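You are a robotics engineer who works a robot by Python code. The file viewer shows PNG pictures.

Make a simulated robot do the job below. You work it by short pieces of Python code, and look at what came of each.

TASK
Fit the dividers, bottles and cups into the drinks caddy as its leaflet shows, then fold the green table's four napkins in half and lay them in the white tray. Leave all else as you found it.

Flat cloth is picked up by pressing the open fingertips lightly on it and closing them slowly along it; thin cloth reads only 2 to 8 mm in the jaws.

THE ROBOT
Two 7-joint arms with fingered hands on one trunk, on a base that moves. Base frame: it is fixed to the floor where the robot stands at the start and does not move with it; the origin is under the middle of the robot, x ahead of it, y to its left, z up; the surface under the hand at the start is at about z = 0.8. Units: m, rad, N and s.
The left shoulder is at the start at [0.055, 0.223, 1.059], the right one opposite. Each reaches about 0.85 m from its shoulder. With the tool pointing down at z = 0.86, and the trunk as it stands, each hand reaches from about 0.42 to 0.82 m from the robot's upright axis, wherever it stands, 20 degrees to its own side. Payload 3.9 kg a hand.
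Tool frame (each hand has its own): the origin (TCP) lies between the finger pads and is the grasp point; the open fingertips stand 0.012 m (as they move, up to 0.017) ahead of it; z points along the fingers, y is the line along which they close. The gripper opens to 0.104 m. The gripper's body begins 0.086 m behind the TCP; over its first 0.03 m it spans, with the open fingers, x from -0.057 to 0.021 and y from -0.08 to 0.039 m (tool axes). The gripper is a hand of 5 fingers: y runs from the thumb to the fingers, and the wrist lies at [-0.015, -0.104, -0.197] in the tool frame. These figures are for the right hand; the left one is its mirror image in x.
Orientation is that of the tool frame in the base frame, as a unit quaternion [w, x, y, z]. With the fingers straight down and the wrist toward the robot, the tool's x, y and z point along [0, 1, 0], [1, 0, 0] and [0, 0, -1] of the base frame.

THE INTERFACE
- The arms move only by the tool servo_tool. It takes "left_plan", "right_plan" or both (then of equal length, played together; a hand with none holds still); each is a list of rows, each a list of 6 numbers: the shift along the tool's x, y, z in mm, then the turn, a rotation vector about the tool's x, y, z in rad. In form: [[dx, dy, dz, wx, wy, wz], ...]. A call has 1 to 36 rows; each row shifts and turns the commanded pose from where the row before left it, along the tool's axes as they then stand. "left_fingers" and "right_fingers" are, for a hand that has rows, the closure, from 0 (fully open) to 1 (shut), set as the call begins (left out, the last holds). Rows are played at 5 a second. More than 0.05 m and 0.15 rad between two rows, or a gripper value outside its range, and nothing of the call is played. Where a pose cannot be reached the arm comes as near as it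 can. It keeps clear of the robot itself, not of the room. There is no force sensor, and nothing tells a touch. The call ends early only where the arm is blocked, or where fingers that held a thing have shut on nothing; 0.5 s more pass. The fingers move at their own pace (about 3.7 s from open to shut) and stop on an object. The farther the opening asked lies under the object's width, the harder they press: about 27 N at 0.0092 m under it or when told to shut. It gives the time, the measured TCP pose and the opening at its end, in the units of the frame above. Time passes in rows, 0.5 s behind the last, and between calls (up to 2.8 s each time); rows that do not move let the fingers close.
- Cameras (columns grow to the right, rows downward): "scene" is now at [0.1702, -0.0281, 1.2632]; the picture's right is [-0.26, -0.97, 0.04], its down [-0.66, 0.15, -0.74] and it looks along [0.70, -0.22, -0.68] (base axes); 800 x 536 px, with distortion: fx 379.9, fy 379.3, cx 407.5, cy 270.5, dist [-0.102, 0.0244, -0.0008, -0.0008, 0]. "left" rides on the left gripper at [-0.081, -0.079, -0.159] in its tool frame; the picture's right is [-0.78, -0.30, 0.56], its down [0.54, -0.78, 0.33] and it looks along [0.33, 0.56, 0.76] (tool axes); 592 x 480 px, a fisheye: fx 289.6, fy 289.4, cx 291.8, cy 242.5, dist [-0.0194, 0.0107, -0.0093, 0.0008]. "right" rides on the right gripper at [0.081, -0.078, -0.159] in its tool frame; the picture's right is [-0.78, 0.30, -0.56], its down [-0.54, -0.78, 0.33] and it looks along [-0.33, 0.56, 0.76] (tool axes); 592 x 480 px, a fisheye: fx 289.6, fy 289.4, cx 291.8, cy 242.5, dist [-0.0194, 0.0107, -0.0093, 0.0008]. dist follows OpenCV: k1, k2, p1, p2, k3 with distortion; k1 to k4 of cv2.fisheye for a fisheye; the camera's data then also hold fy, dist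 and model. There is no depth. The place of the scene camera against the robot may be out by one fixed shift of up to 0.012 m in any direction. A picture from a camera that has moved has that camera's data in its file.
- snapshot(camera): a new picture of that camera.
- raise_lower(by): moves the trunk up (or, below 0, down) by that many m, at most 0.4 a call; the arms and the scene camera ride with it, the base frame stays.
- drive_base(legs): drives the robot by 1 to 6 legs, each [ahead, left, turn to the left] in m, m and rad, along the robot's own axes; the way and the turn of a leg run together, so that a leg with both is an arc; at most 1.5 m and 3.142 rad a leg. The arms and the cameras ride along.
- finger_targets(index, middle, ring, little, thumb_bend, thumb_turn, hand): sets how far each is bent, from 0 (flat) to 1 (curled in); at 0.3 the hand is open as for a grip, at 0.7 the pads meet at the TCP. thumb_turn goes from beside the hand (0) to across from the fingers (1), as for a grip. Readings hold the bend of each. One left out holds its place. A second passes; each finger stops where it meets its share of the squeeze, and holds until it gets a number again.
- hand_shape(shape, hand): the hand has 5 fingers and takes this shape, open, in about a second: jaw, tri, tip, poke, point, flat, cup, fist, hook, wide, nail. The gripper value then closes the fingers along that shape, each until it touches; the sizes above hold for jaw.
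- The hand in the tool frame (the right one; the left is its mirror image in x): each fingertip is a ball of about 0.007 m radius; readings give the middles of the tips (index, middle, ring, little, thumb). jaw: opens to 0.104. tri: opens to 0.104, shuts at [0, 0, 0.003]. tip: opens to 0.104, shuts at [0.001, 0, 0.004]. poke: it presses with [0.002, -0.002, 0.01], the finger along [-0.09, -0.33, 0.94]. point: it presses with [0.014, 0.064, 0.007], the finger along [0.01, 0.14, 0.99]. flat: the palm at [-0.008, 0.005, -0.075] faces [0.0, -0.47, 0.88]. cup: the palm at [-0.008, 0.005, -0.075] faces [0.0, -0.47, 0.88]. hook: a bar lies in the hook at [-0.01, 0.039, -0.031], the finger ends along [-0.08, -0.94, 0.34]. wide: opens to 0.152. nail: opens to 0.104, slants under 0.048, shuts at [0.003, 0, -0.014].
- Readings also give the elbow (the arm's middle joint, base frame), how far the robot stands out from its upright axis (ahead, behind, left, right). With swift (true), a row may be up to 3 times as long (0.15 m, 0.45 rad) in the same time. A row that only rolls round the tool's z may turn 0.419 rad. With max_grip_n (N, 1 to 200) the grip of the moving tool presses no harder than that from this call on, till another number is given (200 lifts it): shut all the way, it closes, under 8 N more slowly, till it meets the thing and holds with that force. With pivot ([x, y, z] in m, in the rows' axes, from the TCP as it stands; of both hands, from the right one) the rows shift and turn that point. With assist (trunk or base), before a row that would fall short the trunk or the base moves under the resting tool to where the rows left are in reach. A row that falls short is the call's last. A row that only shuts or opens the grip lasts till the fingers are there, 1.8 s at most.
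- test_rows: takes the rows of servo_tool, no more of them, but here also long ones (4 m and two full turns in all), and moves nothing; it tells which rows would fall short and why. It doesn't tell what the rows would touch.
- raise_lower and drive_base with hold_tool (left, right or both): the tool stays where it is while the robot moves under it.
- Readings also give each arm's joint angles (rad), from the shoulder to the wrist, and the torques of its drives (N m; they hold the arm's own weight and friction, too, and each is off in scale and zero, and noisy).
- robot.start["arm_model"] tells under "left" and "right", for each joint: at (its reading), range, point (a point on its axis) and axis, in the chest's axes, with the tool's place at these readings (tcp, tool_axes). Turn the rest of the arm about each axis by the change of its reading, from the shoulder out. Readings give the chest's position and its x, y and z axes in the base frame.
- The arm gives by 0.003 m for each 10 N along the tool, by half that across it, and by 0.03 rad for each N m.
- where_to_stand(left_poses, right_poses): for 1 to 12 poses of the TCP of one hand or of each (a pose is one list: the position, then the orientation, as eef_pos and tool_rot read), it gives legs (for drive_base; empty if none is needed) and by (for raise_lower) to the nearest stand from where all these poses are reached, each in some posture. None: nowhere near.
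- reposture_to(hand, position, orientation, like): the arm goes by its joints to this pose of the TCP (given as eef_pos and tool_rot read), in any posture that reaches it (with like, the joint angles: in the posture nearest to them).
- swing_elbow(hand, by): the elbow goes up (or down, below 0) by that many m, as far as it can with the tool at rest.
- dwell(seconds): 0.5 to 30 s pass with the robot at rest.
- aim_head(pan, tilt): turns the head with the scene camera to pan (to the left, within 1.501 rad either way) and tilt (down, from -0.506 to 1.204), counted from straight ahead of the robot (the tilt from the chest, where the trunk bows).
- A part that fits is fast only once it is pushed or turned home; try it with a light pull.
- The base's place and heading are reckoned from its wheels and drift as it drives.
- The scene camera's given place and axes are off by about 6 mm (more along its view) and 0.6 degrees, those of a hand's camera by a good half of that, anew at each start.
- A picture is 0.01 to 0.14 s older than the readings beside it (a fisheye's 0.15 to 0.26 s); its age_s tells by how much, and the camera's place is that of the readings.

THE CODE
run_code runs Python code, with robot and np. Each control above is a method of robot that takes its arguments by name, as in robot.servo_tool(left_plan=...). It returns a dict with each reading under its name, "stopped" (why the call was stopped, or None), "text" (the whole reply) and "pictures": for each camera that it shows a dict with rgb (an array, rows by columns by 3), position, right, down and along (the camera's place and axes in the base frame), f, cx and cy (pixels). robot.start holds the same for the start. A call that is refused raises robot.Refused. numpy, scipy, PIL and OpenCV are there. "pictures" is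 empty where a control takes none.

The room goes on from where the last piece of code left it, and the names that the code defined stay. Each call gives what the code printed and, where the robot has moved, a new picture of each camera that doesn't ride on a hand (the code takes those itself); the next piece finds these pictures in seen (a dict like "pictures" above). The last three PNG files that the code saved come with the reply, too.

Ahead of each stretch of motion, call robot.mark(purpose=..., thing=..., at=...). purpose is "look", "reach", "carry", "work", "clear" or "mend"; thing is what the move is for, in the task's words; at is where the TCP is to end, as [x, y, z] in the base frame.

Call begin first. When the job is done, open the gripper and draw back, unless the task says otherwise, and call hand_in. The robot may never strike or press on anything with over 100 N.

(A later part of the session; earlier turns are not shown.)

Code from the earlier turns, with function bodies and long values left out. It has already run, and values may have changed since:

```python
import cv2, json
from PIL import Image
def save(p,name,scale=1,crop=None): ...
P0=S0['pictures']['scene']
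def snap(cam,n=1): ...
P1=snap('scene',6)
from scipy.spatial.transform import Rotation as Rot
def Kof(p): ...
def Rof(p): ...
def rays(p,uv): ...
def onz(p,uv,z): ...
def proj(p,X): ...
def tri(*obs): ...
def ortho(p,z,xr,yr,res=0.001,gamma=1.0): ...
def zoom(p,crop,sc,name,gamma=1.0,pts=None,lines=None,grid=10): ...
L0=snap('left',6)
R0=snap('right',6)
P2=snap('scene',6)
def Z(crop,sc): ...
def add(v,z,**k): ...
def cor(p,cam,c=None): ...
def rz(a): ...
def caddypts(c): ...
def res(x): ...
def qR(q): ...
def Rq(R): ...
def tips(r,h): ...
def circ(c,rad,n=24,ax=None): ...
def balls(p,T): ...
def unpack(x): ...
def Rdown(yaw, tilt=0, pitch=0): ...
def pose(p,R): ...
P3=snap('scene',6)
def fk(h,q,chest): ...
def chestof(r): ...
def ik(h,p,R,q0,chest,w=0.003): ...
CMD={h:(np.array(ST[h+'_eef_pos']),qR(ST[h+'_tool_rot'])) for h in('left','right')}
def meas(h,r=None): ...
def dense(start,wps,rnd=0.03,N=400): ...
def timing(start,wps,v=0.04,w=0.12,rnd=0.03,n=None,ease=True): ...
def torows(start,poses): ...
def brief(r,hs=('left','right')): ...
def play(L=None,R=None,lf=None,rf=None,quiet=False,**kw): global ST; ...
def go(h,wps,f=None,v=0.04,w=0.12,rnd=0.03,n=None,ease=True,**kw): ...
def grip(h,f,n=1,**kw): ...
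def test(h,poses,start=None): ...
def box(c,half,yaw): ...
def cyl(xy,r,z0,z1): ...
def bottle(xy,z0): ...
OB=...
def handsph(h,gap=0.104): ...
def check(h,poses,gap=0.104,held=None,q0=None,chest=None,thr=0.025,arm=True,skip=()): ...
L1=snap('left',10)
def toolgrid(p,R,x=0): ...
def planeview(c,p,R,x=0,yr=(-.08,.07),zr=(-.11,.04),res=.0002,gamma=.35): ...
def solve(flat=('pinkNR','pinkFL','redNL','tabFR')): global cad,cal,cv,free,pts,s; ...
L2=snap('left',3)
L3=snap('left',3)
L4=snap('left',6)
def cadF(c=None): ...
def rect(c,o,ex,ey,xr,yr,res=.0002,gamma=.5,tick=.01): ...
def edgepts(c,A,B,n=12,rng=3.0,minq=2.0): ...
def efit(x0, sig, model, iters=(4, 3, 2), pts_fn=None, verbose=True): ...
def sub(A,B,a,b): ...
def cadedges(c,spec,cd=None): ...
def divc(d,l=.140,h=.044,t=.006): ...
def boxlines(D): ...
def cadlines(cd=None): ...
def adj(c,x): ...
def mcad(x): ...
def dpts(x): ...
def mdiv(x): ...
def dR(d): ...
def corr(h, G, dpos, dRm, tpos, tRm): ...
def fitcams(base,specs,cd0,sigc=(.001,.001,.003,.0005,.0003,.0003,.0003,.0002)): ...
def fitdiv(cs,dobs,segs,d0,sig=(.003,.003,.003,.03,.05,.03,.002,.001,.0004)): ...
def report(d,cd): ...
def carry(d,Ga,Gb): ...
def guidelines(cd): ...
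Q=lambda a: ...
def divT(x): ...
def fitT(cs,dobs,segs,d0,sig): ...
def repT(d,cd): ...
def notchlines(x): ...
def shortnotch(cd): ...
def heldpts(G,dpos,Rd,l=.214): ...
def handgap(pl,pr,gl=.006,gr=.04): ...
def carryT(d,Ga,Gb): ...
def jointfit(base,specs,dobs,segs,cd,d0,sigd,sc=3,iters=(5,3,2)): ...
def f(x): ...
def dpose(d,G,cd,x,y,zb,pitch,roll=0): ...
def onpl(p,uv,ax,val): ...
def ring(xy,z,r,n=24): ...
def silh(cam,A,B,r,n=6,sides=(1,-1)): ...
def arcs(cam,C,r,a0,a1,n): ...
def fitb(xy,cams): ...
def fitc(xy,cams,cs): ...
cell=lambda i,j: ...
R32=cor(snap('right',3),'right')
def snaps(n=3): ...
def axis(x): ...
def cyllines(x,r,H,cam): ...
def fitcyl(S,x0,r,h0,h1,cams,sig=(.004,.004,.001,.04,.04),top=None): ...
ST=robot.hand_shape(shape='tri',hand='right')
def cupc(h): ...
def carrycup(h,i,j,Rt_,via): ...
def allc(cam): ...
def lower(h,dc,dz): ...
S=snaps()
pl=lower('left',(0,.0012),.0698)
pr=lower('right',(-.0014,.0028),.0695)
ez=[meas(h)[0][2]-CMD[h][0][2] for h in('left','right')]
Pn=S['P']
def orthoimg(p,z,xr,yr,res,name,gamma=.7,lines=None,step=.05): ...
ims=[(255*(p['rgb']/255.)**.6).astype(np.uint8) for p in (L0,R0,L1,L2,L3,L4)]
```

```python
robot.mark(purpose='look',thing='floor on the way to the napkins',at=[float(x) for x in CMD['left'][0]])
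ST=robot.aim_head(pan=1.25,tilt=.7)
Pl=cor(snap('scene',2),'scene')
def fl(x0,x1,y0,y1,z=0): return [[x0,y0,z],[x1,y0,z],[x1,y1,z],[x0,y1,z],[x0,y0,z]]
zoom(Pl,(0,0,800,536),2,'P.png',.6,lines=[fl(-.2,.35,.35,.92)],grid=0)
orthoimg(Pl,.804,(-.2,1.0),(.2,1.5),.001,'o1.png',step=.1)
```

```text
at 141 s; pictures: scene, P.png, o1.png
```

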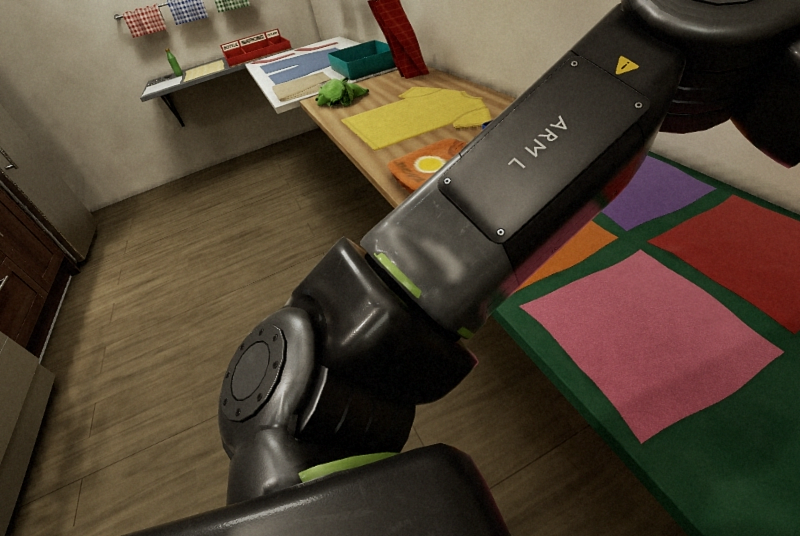

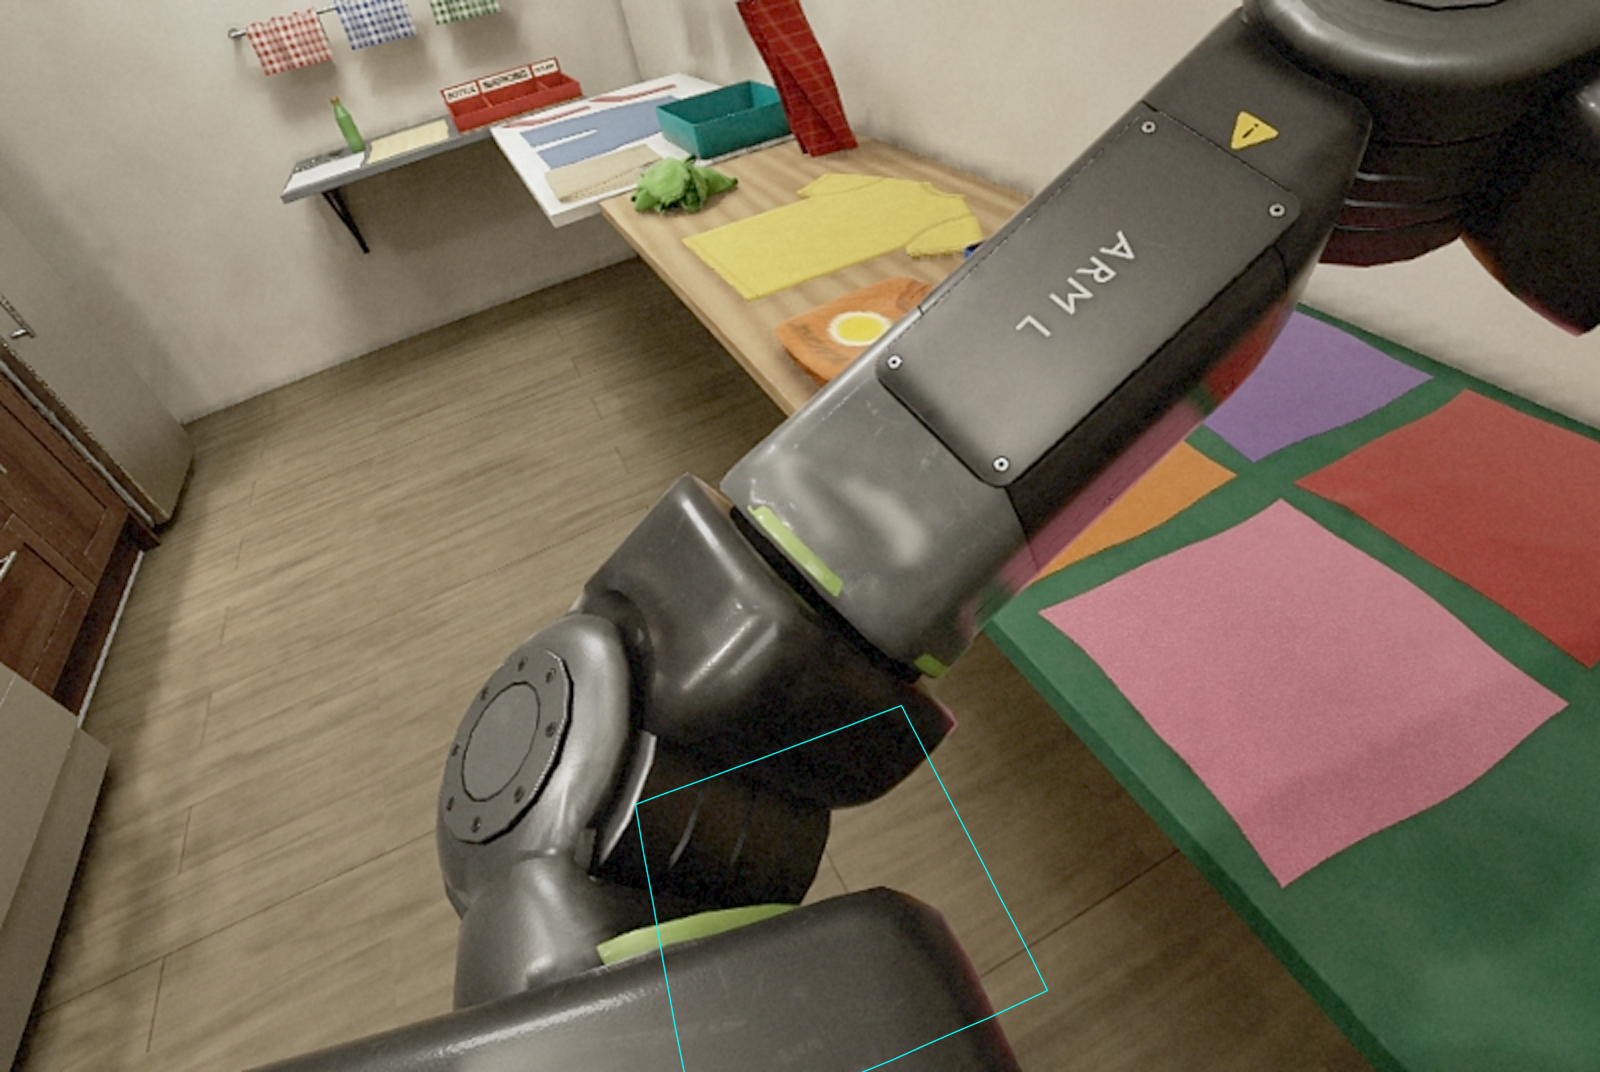

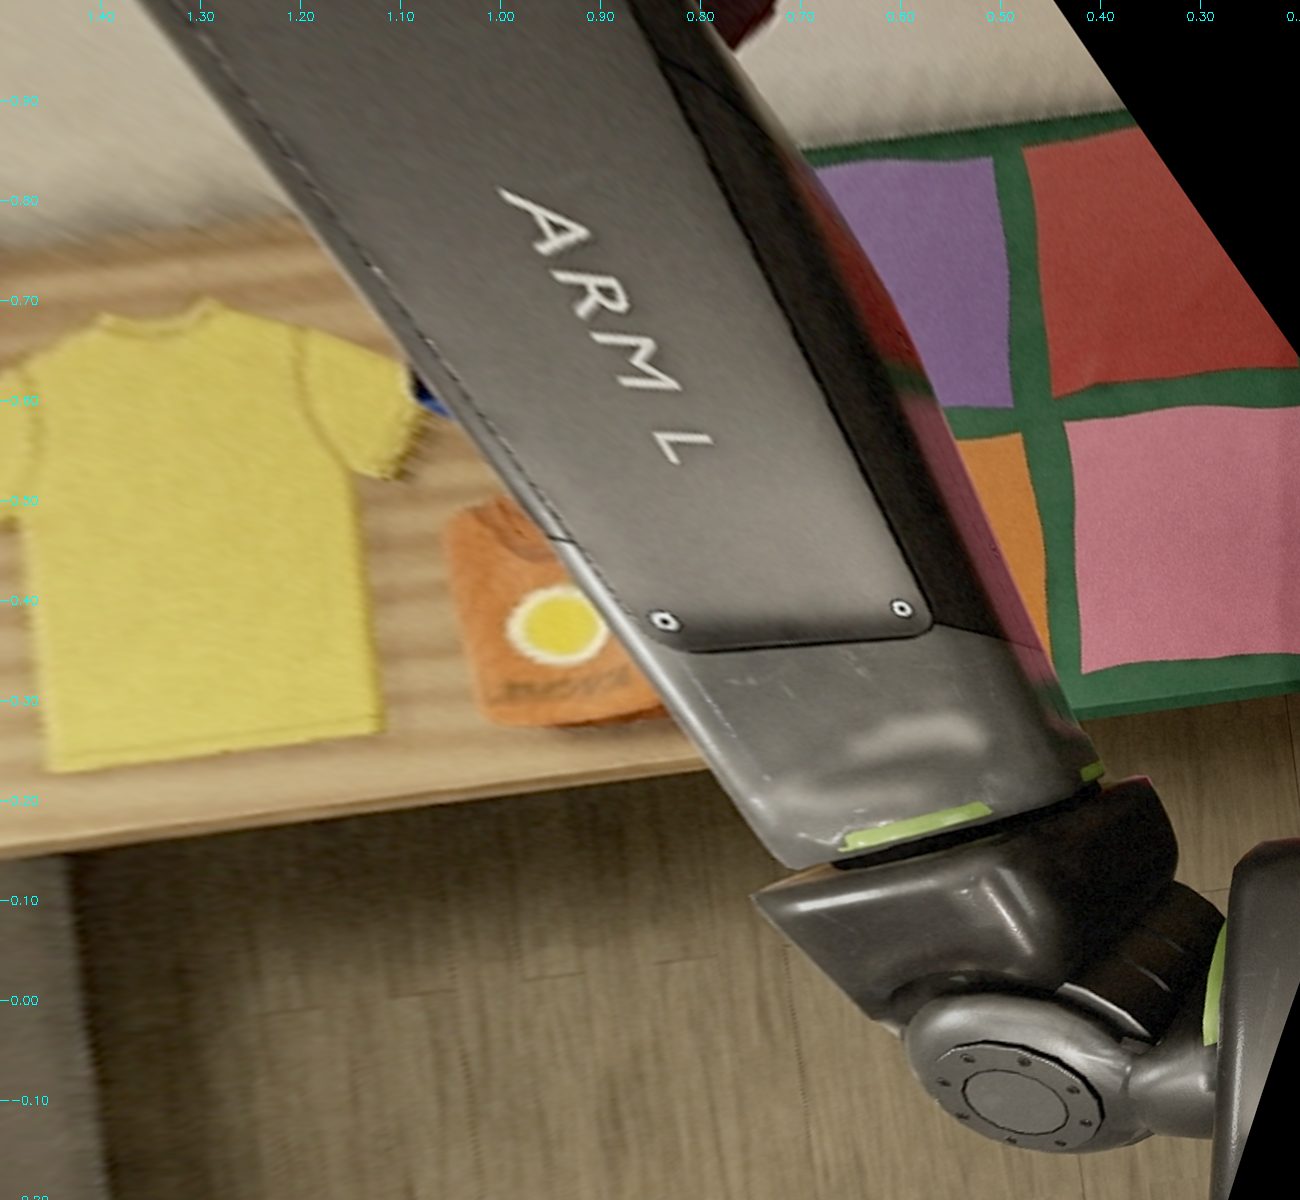

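```python
print(onz(Pl,np.array([55.,375]),0),onz(Pl,np.array([78.,265]),0),onz(Pl,np.array([10.,530]),0))
OB['c1']=cyl(cell(1,1),.029,.81,.905);OB['c3']=cyl(cell(1,-1),.029,.81,.905)
def pair(c,z,yaw,s=.212,lean=0,tilt=.12,toe=.05):
    out={}
    for h,sg in(('left',1),('right',-1)):
        R=rz(yaw)@Rot.from_rotvec([0,-lean,0]).as_matrix()@Rdown(-sg*toe,-sg*tilt)
        out[h]=(np.array([c[0],c[1],z])+rz(yaw)@[0,sg*s/2,0],R)
    return out
def ppath(W,v=.035,w=.11,rnd=.03,n=None,start=None,ease=True):
    st=start or CMD
    n=n or max(len(timing(st[h],[x[h] for x in W],v,w,rnd,None,ease)) for h in('left','right'))
    return {h:timing(st[h],[x[h] for x in W],v,w,rnd,n,ease) for h in('left','right')}
def ptest(P): return robot.test_rows(left_plan=torows(CMD['left'],P['left']),right_plan=torows(CMD['right'],P['right']))['text']
def pgap(P,g=.04): return min(handgap(a,b,g,g)[0] for a,b in zip(P['left'],P['right']))
up={h:(CMD[h][0]+[0,0,.09],CMD[h][1]) for h in CMD}
F0=pair((.49,-.01),1.02,.07)
P=ppath([up,F0],rnd=.03)
check('left',P['left'],gap=.055);check('right',P['right'],gap=.055);print(pgap(P))
for W in ([up,F0,pair((.47,0),.814,.07),pair((.55,0),.955,.07,lean=.3),pair((.66,0),.955,.07,lean=.5),pair((.73,-.13),.94,.135,lean=.5),pair((.61,-.145),.83,.135,lean=.25)],[up,F0,pair((.65,0),.95,.1),pair((.65,0),.814,.1)]):
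    print(robot.test_rows(left_plan=torows(CMD['left'],[x['left'] for x in W]),right_plan=torows(CMD['right'],[x['right'] for x in W]))['text'][:600])
    for h in('left','right'):
        q=None;st=CMD[h]
        for x in W: q=check(h,timing(st,[x[h]]),q0=q,thr=-1); st=x[h]
```

```text
[[-1.4916  1.5792  0.    ]] [[-1.7258  2.6292  0.    ]] [[-1.3789  0.8429  0.    ]]
left 13 rows; close: {('c1', 'fing'): (0.0028, 0), ('c1', 'thumb'): (-0.0054, 0), ('c2', 'thumb'): (0.0164, 0), ('b1', 'fing'): (0.013, 0), ('arch', 'thumb'): (0.0208, 0)} ik err 0.0000 q [ 2.51  0.66 -1.96  2.02  1.54 -1.17  1.44] elbow [0.2545 0.4077 1.2424]
right 13 rows; close: {('c3', 'fing'): (0.0005, 0), ('c3', 'thumb'): (-0.0029, 0), ('c4', 'thumb'): (0.0158, 0), ('b1', 'fing'): (0.0125, 0), ('arch', 'thumb'): (0.0236, 0)} ik err 0.0000 q [-0.41  2.53  0.84  1.98  1.75 -0.84  1.15] elbow [ 0.2167 -0.399   1.2835]
0.0186
every row is in reach
left fingertips at the last pose, as now bent (base frame): [[0.633, -0.045, 0.838], [0.632, -0.027, 0.836], [0.572, -0.01, 0.881], [0.568, 0.003, 0.885], [0.556, -0.042, 0.819]]
right fingertips at the last pose, as now bent (base frame): [[0.659, -0.234, 0.839], [0.663, -0.25, 0.837], [0.609, -0.283, 0.882], [0.609, -0.296, 0.886], [0.586, -0.256, 0.82]]
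left 5 rows; close: {} ik err 0.0000 q [ 2.34  0.21 -1.9   1.68  1.53 -1.06  1.16] elbow [0.3258 0.2728 1.2378]
left 6 rows; close: {} ik err 0.0000 q [ 2.5   0.66 -1.96  2.02  1.54 -1.17  1.44] elbow [0.2546 0.4078 1.2422]
left 7 rows; close: {} ik err 0.0000 q [ 2.1   0.65 -2.18  2.22  0.84 -1.07  1.9 ] elbow [0.3119 0.4089 1.1445]
left 6 rows; close: {} ik err 0.0000 q [ 2.32  0.66 -2.08  2.12  0.89 -1.09  1.76] elbow [0.2847 0.4099 1.2004]
left 5 rows; close: {} ik err 0.0000 q [ 2.17  0.56 -2.1   1.81  0.6  -0.95  1.79] elbow [0.3188 0.3829 1.1718]
left 6 rows; close: {} ik err 0.0000 q [ 2.03  0.1  -2.03  1.3   0.73 -0.99  1.76] elbow [0.3718 0.2389 1.1457]
left 6 rows; close: {} ik err 0.0000 q [ 1.94  0.14 -2.04  1.64  0.78 -1.15  1.95] elbow [0.3773 0.251  1.1186]
right 5 rows; close: {} ik err 0.0000 q [-0.8   2.31  1.08  1.63  2.1  -0.9  -0.35] elbow [ 0.2517 -0.4545  1.1841]
right 10 rows; close: {} ik err 0.0000 q [-0.41  2.53  0.84  1.98  1.75 -0.84  1.15] elbow [ 0.2168 -0.399   1.2834]
right 7 rows; close: {} ik err 0.0000 q [-0.91  2.55  0.79  2.16  0.85 -0.81  1.83] elbow [ 0.307  -0.3958  1.1798]
right 6 rows; close: {} ik err 0.0000 q [-0.69  2.52  0.86  2.06  0.9  -0.79  1.72] elbow [ 0.2697 -0.403   1.2301]
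right 5 rows; close: {} ik err 0.0000 q [-0.97  2.55  1.03  1.74  0.6  -0.73  1.69] elbow [ 0.3144 -0.3933  1.1672]
right 6 rows; close: {} ik err 0.0000 q [-0.95  2.5   0.75  1.34  0.79 -0.16  1.45] elbow [ 0.3046 -0.4086  1.1653]
right 6 rows; close: {} ik err 0.0000 q [-0.94  2.31  0.67  1.72  0.74 -0.32  1.45] elbow [ 0.2676 -0.4575  1.1478]
right hand would fall short: row 3, 4 (row 3: joint 1, 2 at its end (1 is at the shoulder); short by 0.034 m and 0.0 rad; another posture of the arm reaches the last pose; with assist the robot looks for a place from which the rows are in reach)
left fingertips at the last pose, as now bent (base frame): [[0.677, 0.099, 0.813], [0.676, 0.117, 0.81], [0.629, 0.138, 0.868], [0.628, 0.15, 0.873], [0.598, 0.104, 0.813]]
right fingertips at the last pose, as now bent (base frame): [[0.696, -0.091, 0.813], [0.7, -0.107, 0.811], [0.658, -0.137, 0.869], [0.658, -0.149, 0.873], [0.62, -0.11, 0.813]]
left 5 rows; close: {} ik err 0.0000 q [ 2.34  0.21 -1.9   1.68  1.53 -1.06  1.16] elbow [0.3258 0.2728 1.2378]
left 6 rows; close: {} ik err 0.0000 q [ 2.5   0.66 -1.96  2.02  1.54 -1.17  1.44] elbow [0.2546 0.4078 1.2422]
left 7 rows; close: {} ik err 0.0000 q [ 2.2   0.47 -2.03  1.48  1.48 -0.97  1.17] elbow [0.3266 0.3563 1.1867]
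left 6 rows; close: {} ik err 0.0000 q [ 1.99  0.45 -2.13  1.51  1.18 -0.79  1.41] elbow [0.3507 0.3504 1.1252]
right 5 rows; close: {} ik err 0.0000 q [-0.8   2.31  1.08  1.63  2.1  -0.9  -0.35] elbow [ 0.2517 -0.4545  1.1841]
right 10 rows; close: {} ik err 0.0000 q [-0.41  2.53  0.84  1.98  1.75 -0.84  1.15] elbow [ 0.2168 -0.399   1.2834]
right 7 rows; close: {} ik err 0.0196 q [-1.13  2.55  1.38  1.46  1.42 -0.95  0.86] elbow [ 0.328  -0.3912  1.1319]
right 6 rows; close: {} ik err 0.0400 q [-1.13  2.55  0.99  1.56  1.22 -0.55  1.15] elbow [ 0.3284 -0.3936  1.1245]
at 141 s; pictures: scene
```

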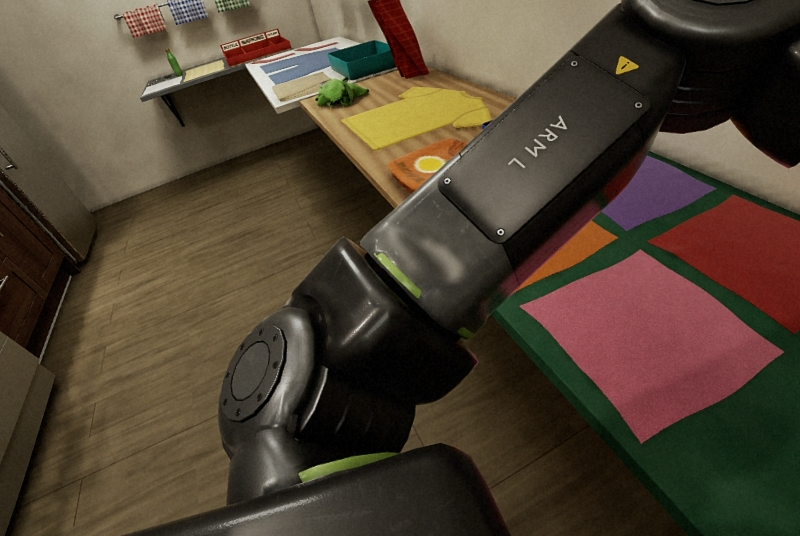

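```python
up={h:(CMD[h][0]+[0,0,.075],CMD[h][1]) for h in CMD}
F0=pair((.49,-.07),1.02,.07,s=.222)
mid={'left':(np.array([.50,.0,1.01]),CMD['left'][1]),'right':(np.array([.535,-.195,1.02]),Rdown(.6,.04))}
P=ppath([up,F0],rnd=.03)
print([handgap(a,b,.06,.06) for a,b in zip(P['left'],P['right'])])
print(handgap(*pair((.49,-.07),1.02,.07).values()))
check('left',P['left'][2:],gap=.055);check('right',P['right'][2:],gap=.055)
for W in ([up,F0,pair((.47,-.07),.814,.07),pair((.55,-.08),.955,.07,lean=.3),pair((.68,-.11),.955,.07,lean=.5),pair((.73,-.13),.94,.135,lean=.5),pair((.61,-.145),.83,.135,lean=.25)],[up,F0,pair((.65,-.11),.95,.1),pair((.65,-.11),.814,.1)]):
    print(robot.test_rows(left_plan=torows(CMD['left'],[x['left'] for x in W]),right_plan=torows(CMD['right'],[x['right'] for x in W]))['text'][:200])
```

```text
[(np.float64(0.0451), 'cam', 'cam'), (np.float64(0.046), 'cam', 'cam'), (np.float64(0.0463), 'cam', 'cam'), (np.float64(0.0328), 'cam', 'cam'), (np.float64(0.0275), 'cam', 'cam'), (np.float64(0.0281), 'cam', 'cam'), (np.float64(0.0298), 'cam', 'cam'), (np.float64(0.0325), 'cam', 'cam'), (np.float64(0.0361), 'cam', 'cam'), (np.float64(0.0409), 'cam', 'cam'), (np.float64(0.0447), 'cam', 'cam'), (np.float64(0.0468), 'cam', 'cam')]
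(np.float64(0.0368), 'cam', 'cam')
left 10 rows; close: {('c1', 'fing'): (0.0242, 0), ('c1', 'thumb'): (0.024, 0), ('b1', 'fing'): (0.0189, 0)} ik err 0.0000 q [ 2.49  0.49 -1.92  1.96  1.55 -1.17  1.54] elbow [0.2775 0.3601 1.2572]
right 10 rows; close: {('b1', 'fing'): (0.0248, 2)} ik err 0.0000 q [-0.4   2.33  0.82  1.99  1.73 -0.9   0.98] elbow [ 0.1932 -0.4513  1.2498]
every row is in reach
left fingertips at the last pose, as now bent (base frame): [[0.633, -0.045, 0.838], [0.632, -0.027, 0.836], [0.572, -0.01, 0.881], [0.568, 0.003, 0.885], [0.556, -0.042, 0.819]]
every row is in reach
left fingertips at the last pose, as now bent (base frame): [[0.677, -0.011, 0.812], [0.676, 0.007, 0.81], [0.629, 0.028, 0.868], [0.627, 0.04, 0.873], [0.597, -0.006, 0.813]]
ri
at 141 s; pictures: scene
```

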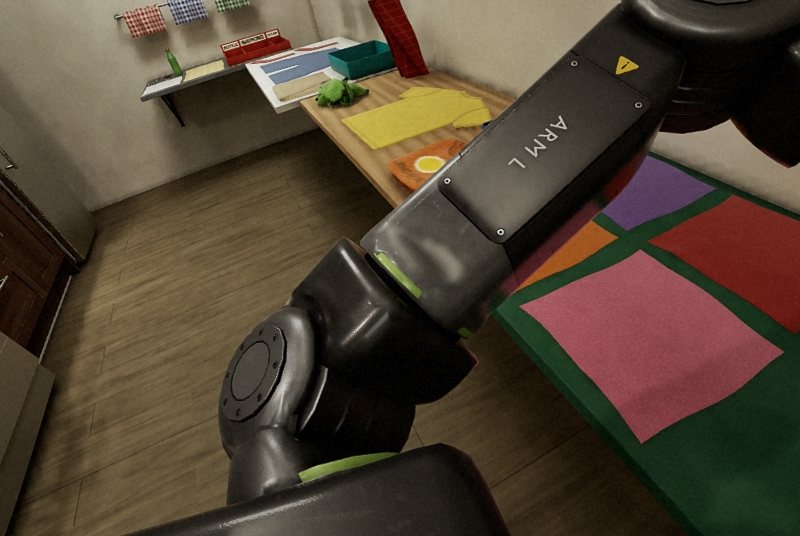

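```python
robot.mark(purpose='clear',thing='cups',at=[float(x) for x in F0['left'][0]])
play(L=P['left'],R=P['right'])
robot.mark(purpose='look',thing='caddy and napkins',at=[float(x) for x in F0['left'][0]])
ST=robot.aim_head(pan=-.12,tilt=.62)
```

```text
left pos [0.4805 0.0426 1.0224] err mm [-1.7  1.9  2.4] rot err [ 0.004  0.004 -0.003] gap 0.0646 elbow [0.274, 0.362, 1.259] 
   q [2.494, 0.496, -1.923, 1.958, 1.567, -1.175, 1.527] tq [13.99, -1.14, 3.84, -3.59, -0.8, 0.04, -0.19]
right pos [ 0.4969 -0.1784  1.0224] err mm [-0.9  2.3  2.4] rot err [-0.005 -0.003 -0.001] gap 0.0638 elbow [0.193, -0.451, 1.25] 
   q [-0.412, 2.328, 0.848, 1.993, 1.723, -0.92, 0.995] tq [10.88, 4.55, 6.11, -4.13, -0.46, 0.62, 0.0]
at 146 s; pictures: scene
```

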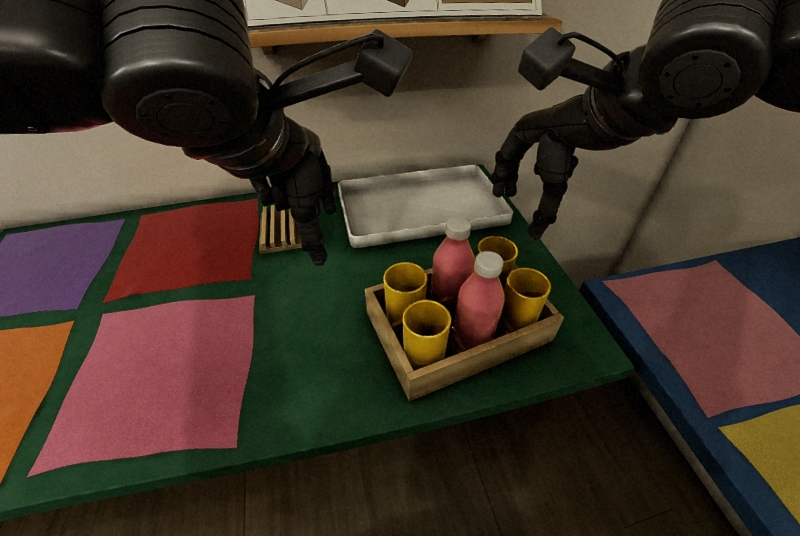

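```python
S=snaps(3); S40=S
ln=[ring(cell(i,j),.9045,.0285) for i in(1,-1) for j in(1,-1)]+[ring(cell(i,0),.969,.016) for i in(1,-1)]
zoom(S['L'],(0,0,592,480),2,'L.png',.6,lines=ln,grid=0);zoom(S['R'],(0,0,592,480),2,'R.png',.6,lines=ln,grid=0);zoom(S['P'],(200,100,650,450),3,'P.png',.6,lines=ln,grid=0)
```

```text
at 146 s; pictures: L.png, R.png, P.png
```

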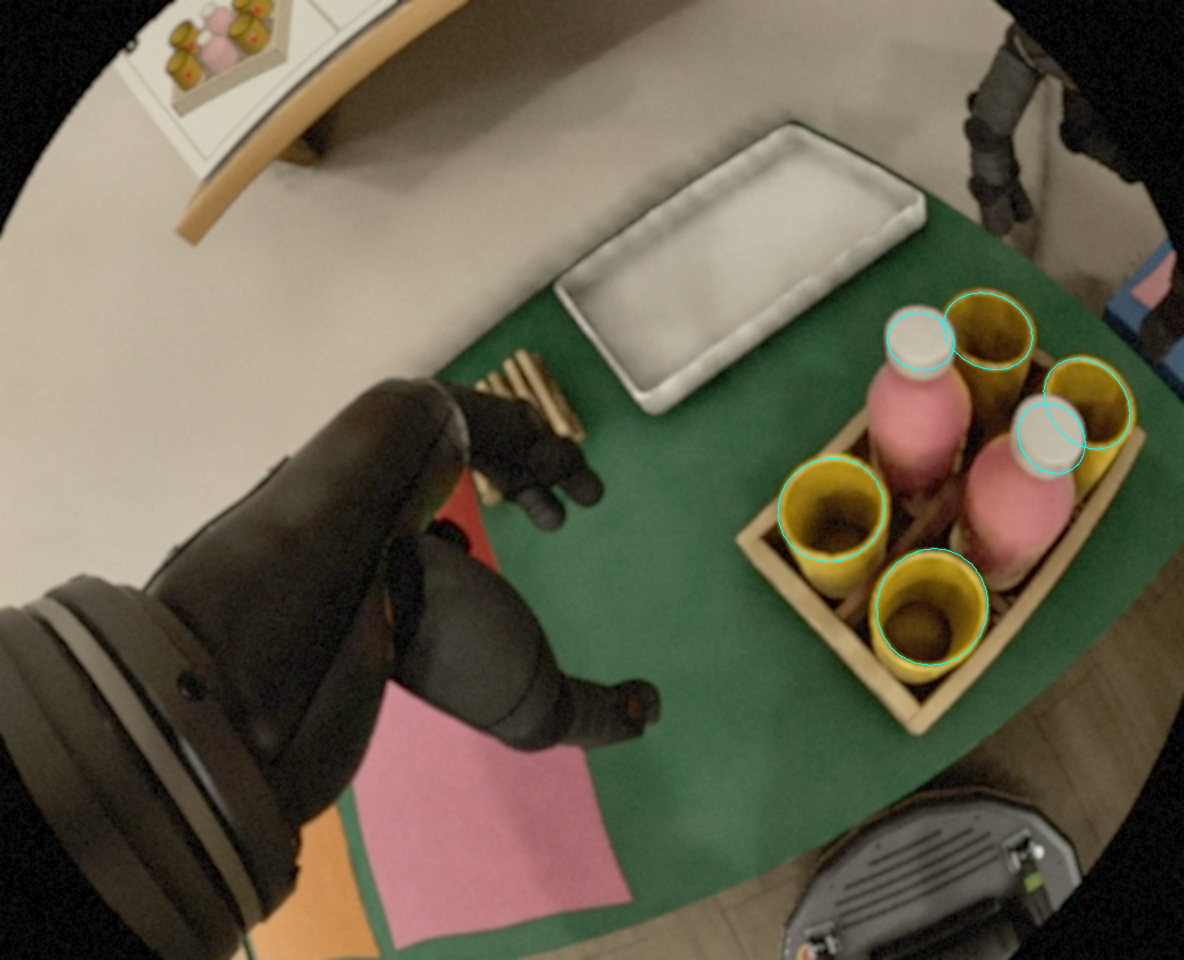

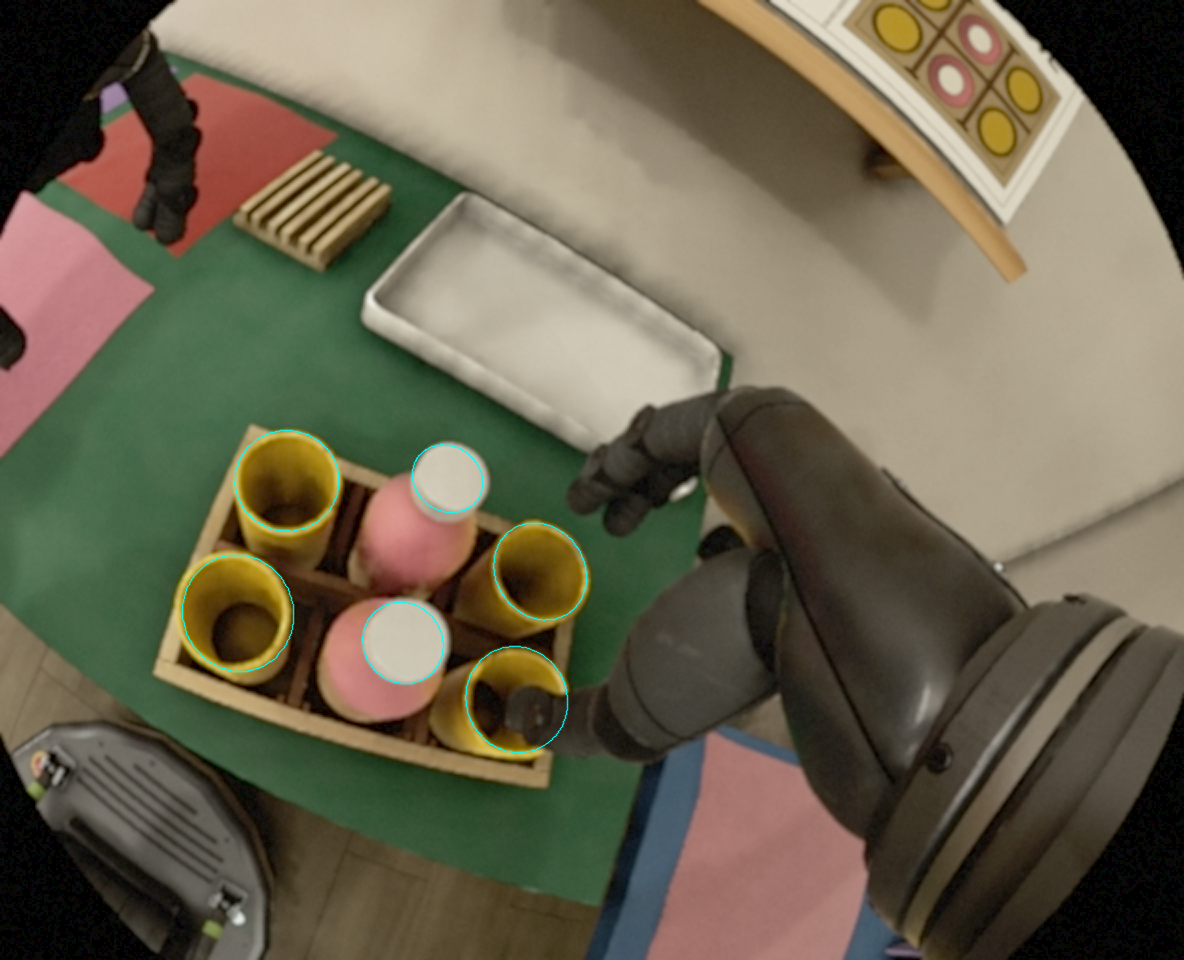

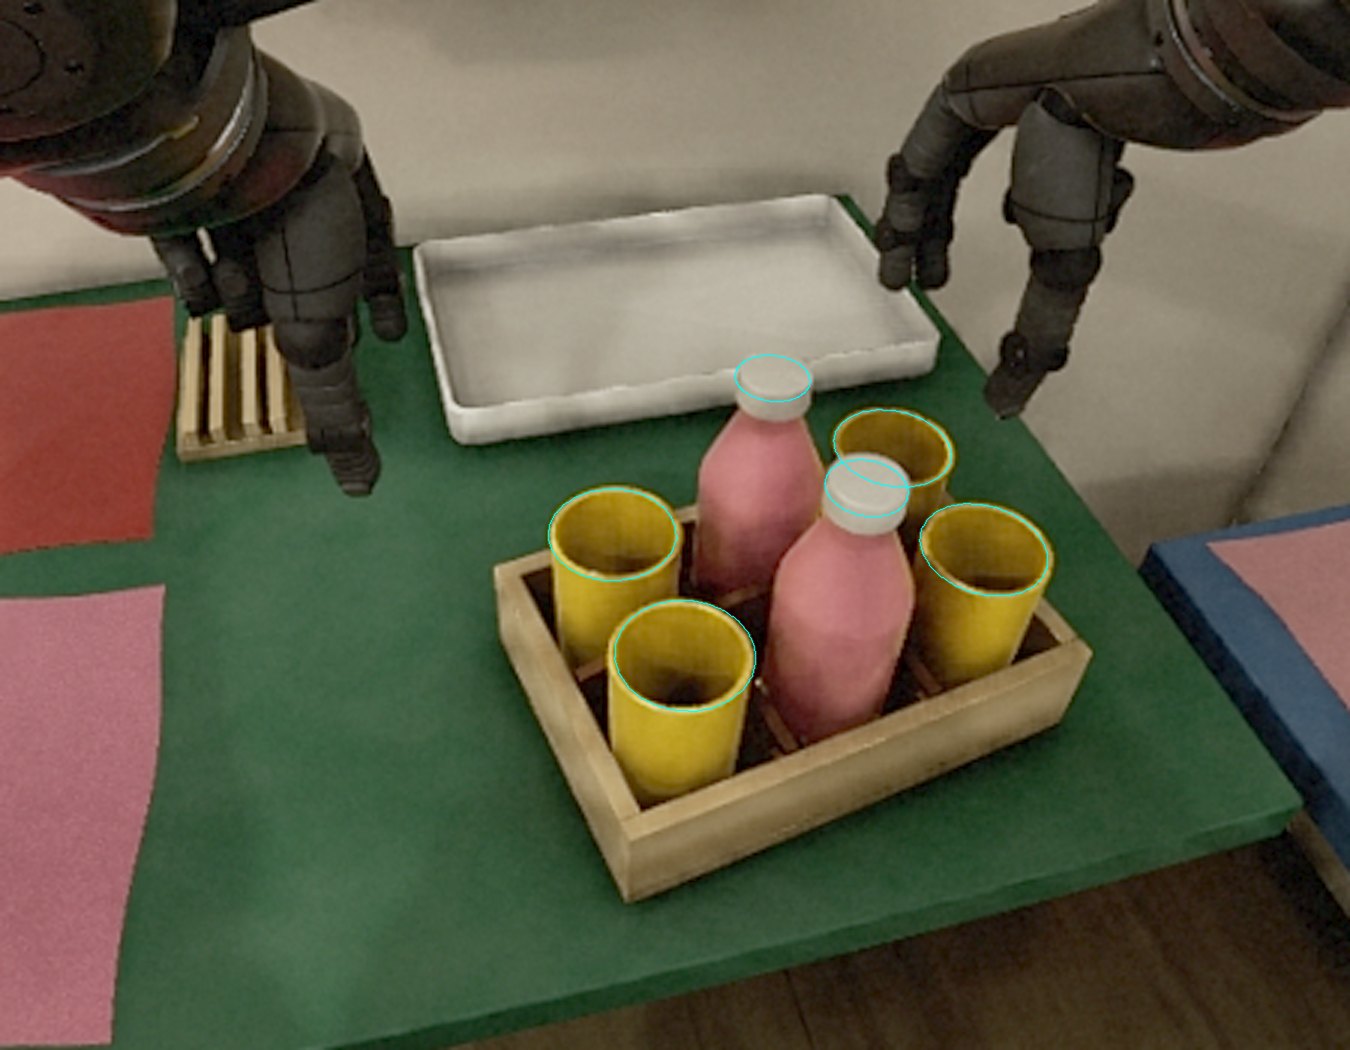

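```python
z2x=Z((0,0),2); zP=Z((200,100),3)
TR={}
for nm,ob in dict(FL=[('L',z2x(555,288)),('R',z2x(467,193)),('P',zP(416,246))],FR=[('L',z2x(793,123)),('R',z2x(720,352)),('P',zP(833,197))],NR=[('L',z2x(925,197)),('P',zP(938,340))],NL=[('L',z2x(650,395)),('R',z2x(365,293)),('P',zP(457,408))]).items():
    TR[nm],e=tri(*[(S[a],np.array(b)) for a,b in ob]); print(nm,TR[nm],e)
ims=[ortho(S[k],.83,(.66,.98),(-.34,.1),.0005,.7) for k in 'LRP']
Image.fromarray(np.hstack(ims[:2])).save('o2.png')
orthoimg(S['P'],.83,(.66,.98),(-.34,.1),.0004,'o1.png')
```

```text
FL [0.8944 0.0529 0.8242] [array([ 0.3, -1.3]), array([-0.6, -0.1]), array([-0.4,  0.7])]
FR [ 0.9322 -0.2686  0.8298] [array([-0. ,  0.8]), array([0.2, 0.1]), array([ 0.2, -0.7])]
NR [ 0.7392 -0.2911  0.8308] [array([-0.3,  0.8]), array([ 0.6, -0.6])]
NL [0.6874 0.0202 0.8426] [array([-2.6,  0.8]), array([-0.1,  2.6]), array([ 1. , -1.4])]
at 146 s; pictures: o2.png, o1.png
```

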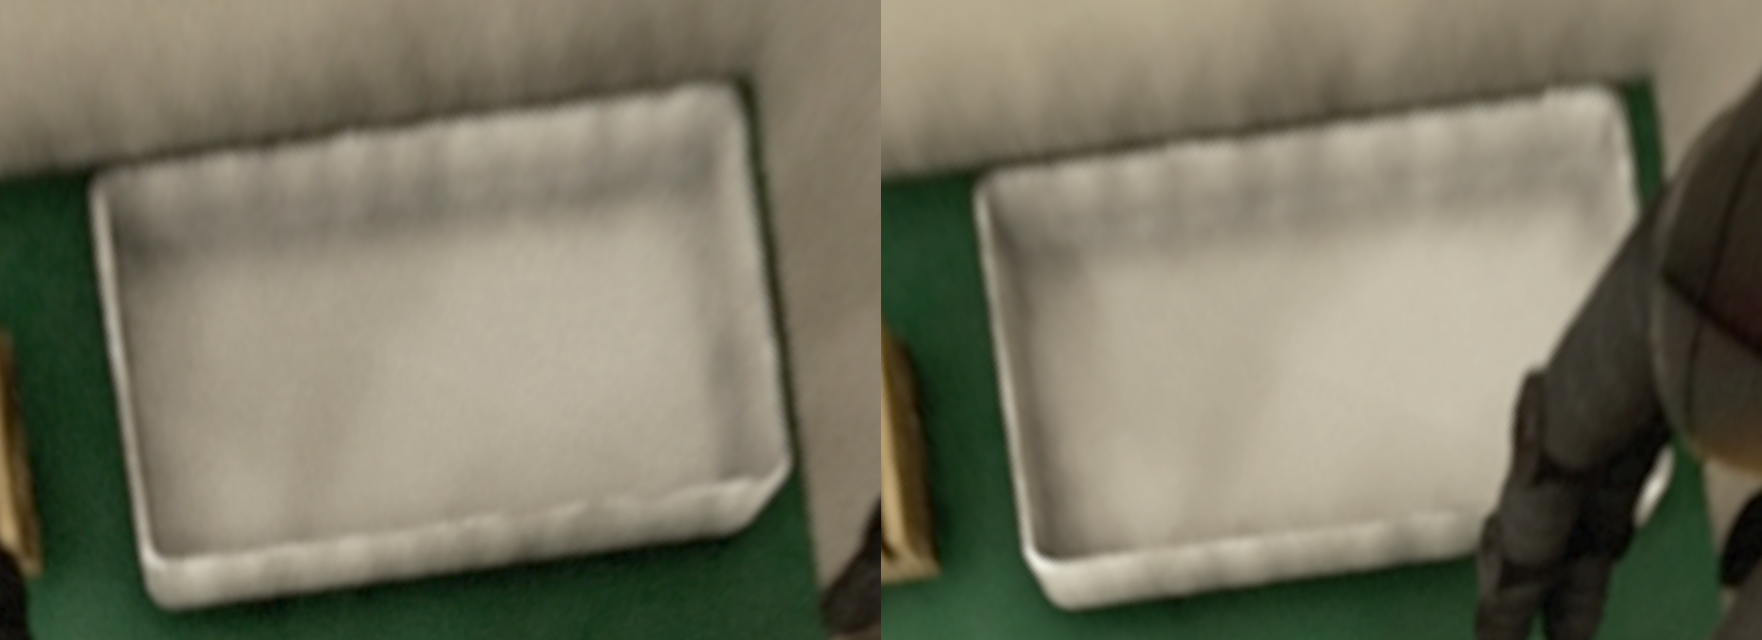

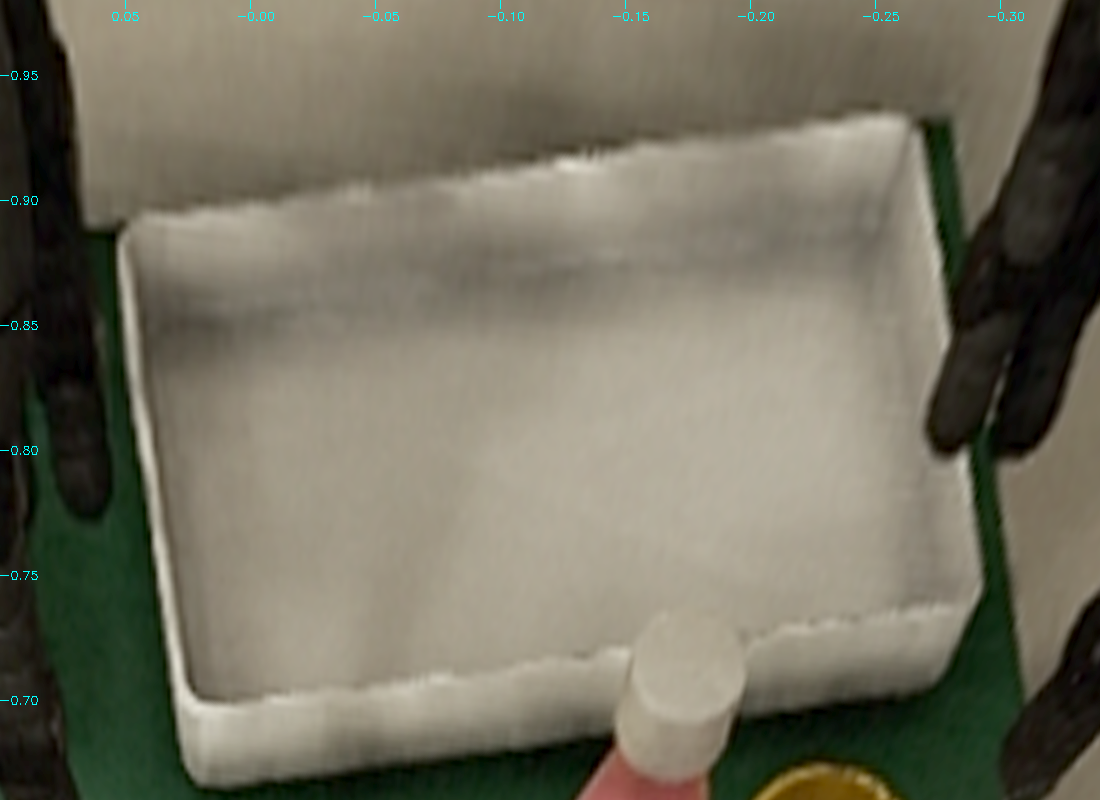

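```python
TC=np.array([.817,-.120]);TY=.135
def drive(x,y,a=0,via=None):
    global ST
    b=np.array(ST['robot x, y, heading']); legs=[]
    for t in (via or [])+[(x,y,a)]:
        d=rz(-b[2])@[t[0]-b[0],t[1]-b[1],0]; legs.append([float(d[0]),float(d[1]),float(t[2]-b[2])]); b=np.array(t)
    old={h:meas(h) for h in CMD}
    ST=robot.drive_base(legs=legs)
    for h in CMD:
        p,R=meas(h); Q=R@old[h][1].T; CMD[h]=(p+Q@(CMD[h][0]-old[h][0]),Q@CMD[h][1])
    print(ST['stopped'],ST['robot x, y, heading'],ST['chest position']); brief(ST)
robot.mark(purpose='reach',thing='pink napkin',at=[.47,.41,1.02])
drive(-.015,.368)
```

```text
None [-0.0114, 0.3614, -0.008] [0.0073, 0.3617, 1.0637]
left pos [0.4708 0.4028 1.0221] err mm [-1.7  1.7  2.3] rot err [ 0.004  0.004 -0.003] gap 0.0646 elbow [0.266, 0.725, 1.259] 
   q [2.494, 0.496, -1.923, 1.958, 1.567, -1.175, 1.527] tq [14.42, 0.18, 3.59, -3.28, -0.88, -0.01, -0.13]
right pos [0.4865 0.1816 1.0217] err mm [-0.8  2.   2.3] rot err [-0.002 -0.     0.001] gap 0.0638 elbow [0.181, -0.088, 1.249] 
   q [-0.412, 2.327, 0.848, 1.993, 1.726, -0.92, 0.991] tq [11.51, 5.72, 6.28, -3.63, -0.45, 0.58, 0.08]
at 149 s; pictures: scene
```

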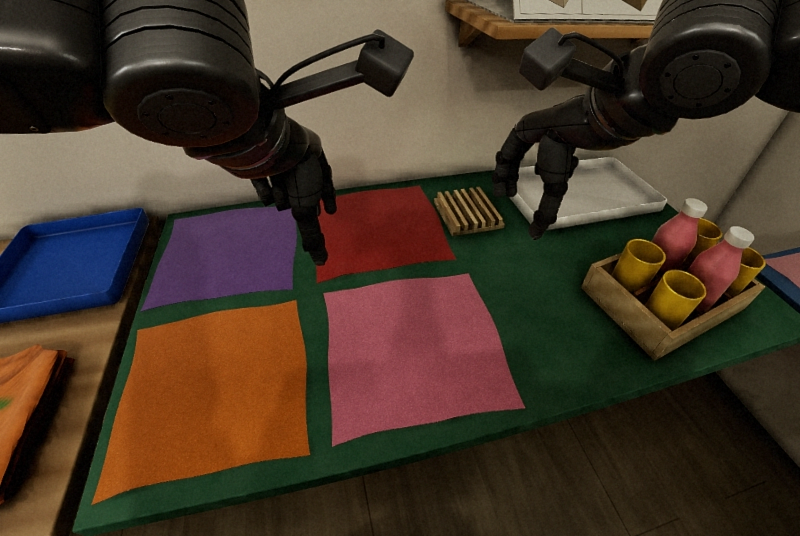

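```python
S=snaps(3); S41=S
orthoimg(S['P'],.804,(.25,.92),(.1,.82),.0006,'o1.png')
ims=[ortho(S[k],.804,(.28,.64),(.12,.48),.0005,.7) for k in 'LR']
Image.fromarray(np.hstack(ims)).save('o2.png')
```

```text
at 149 s; pictures: o1.png, o2.png
```

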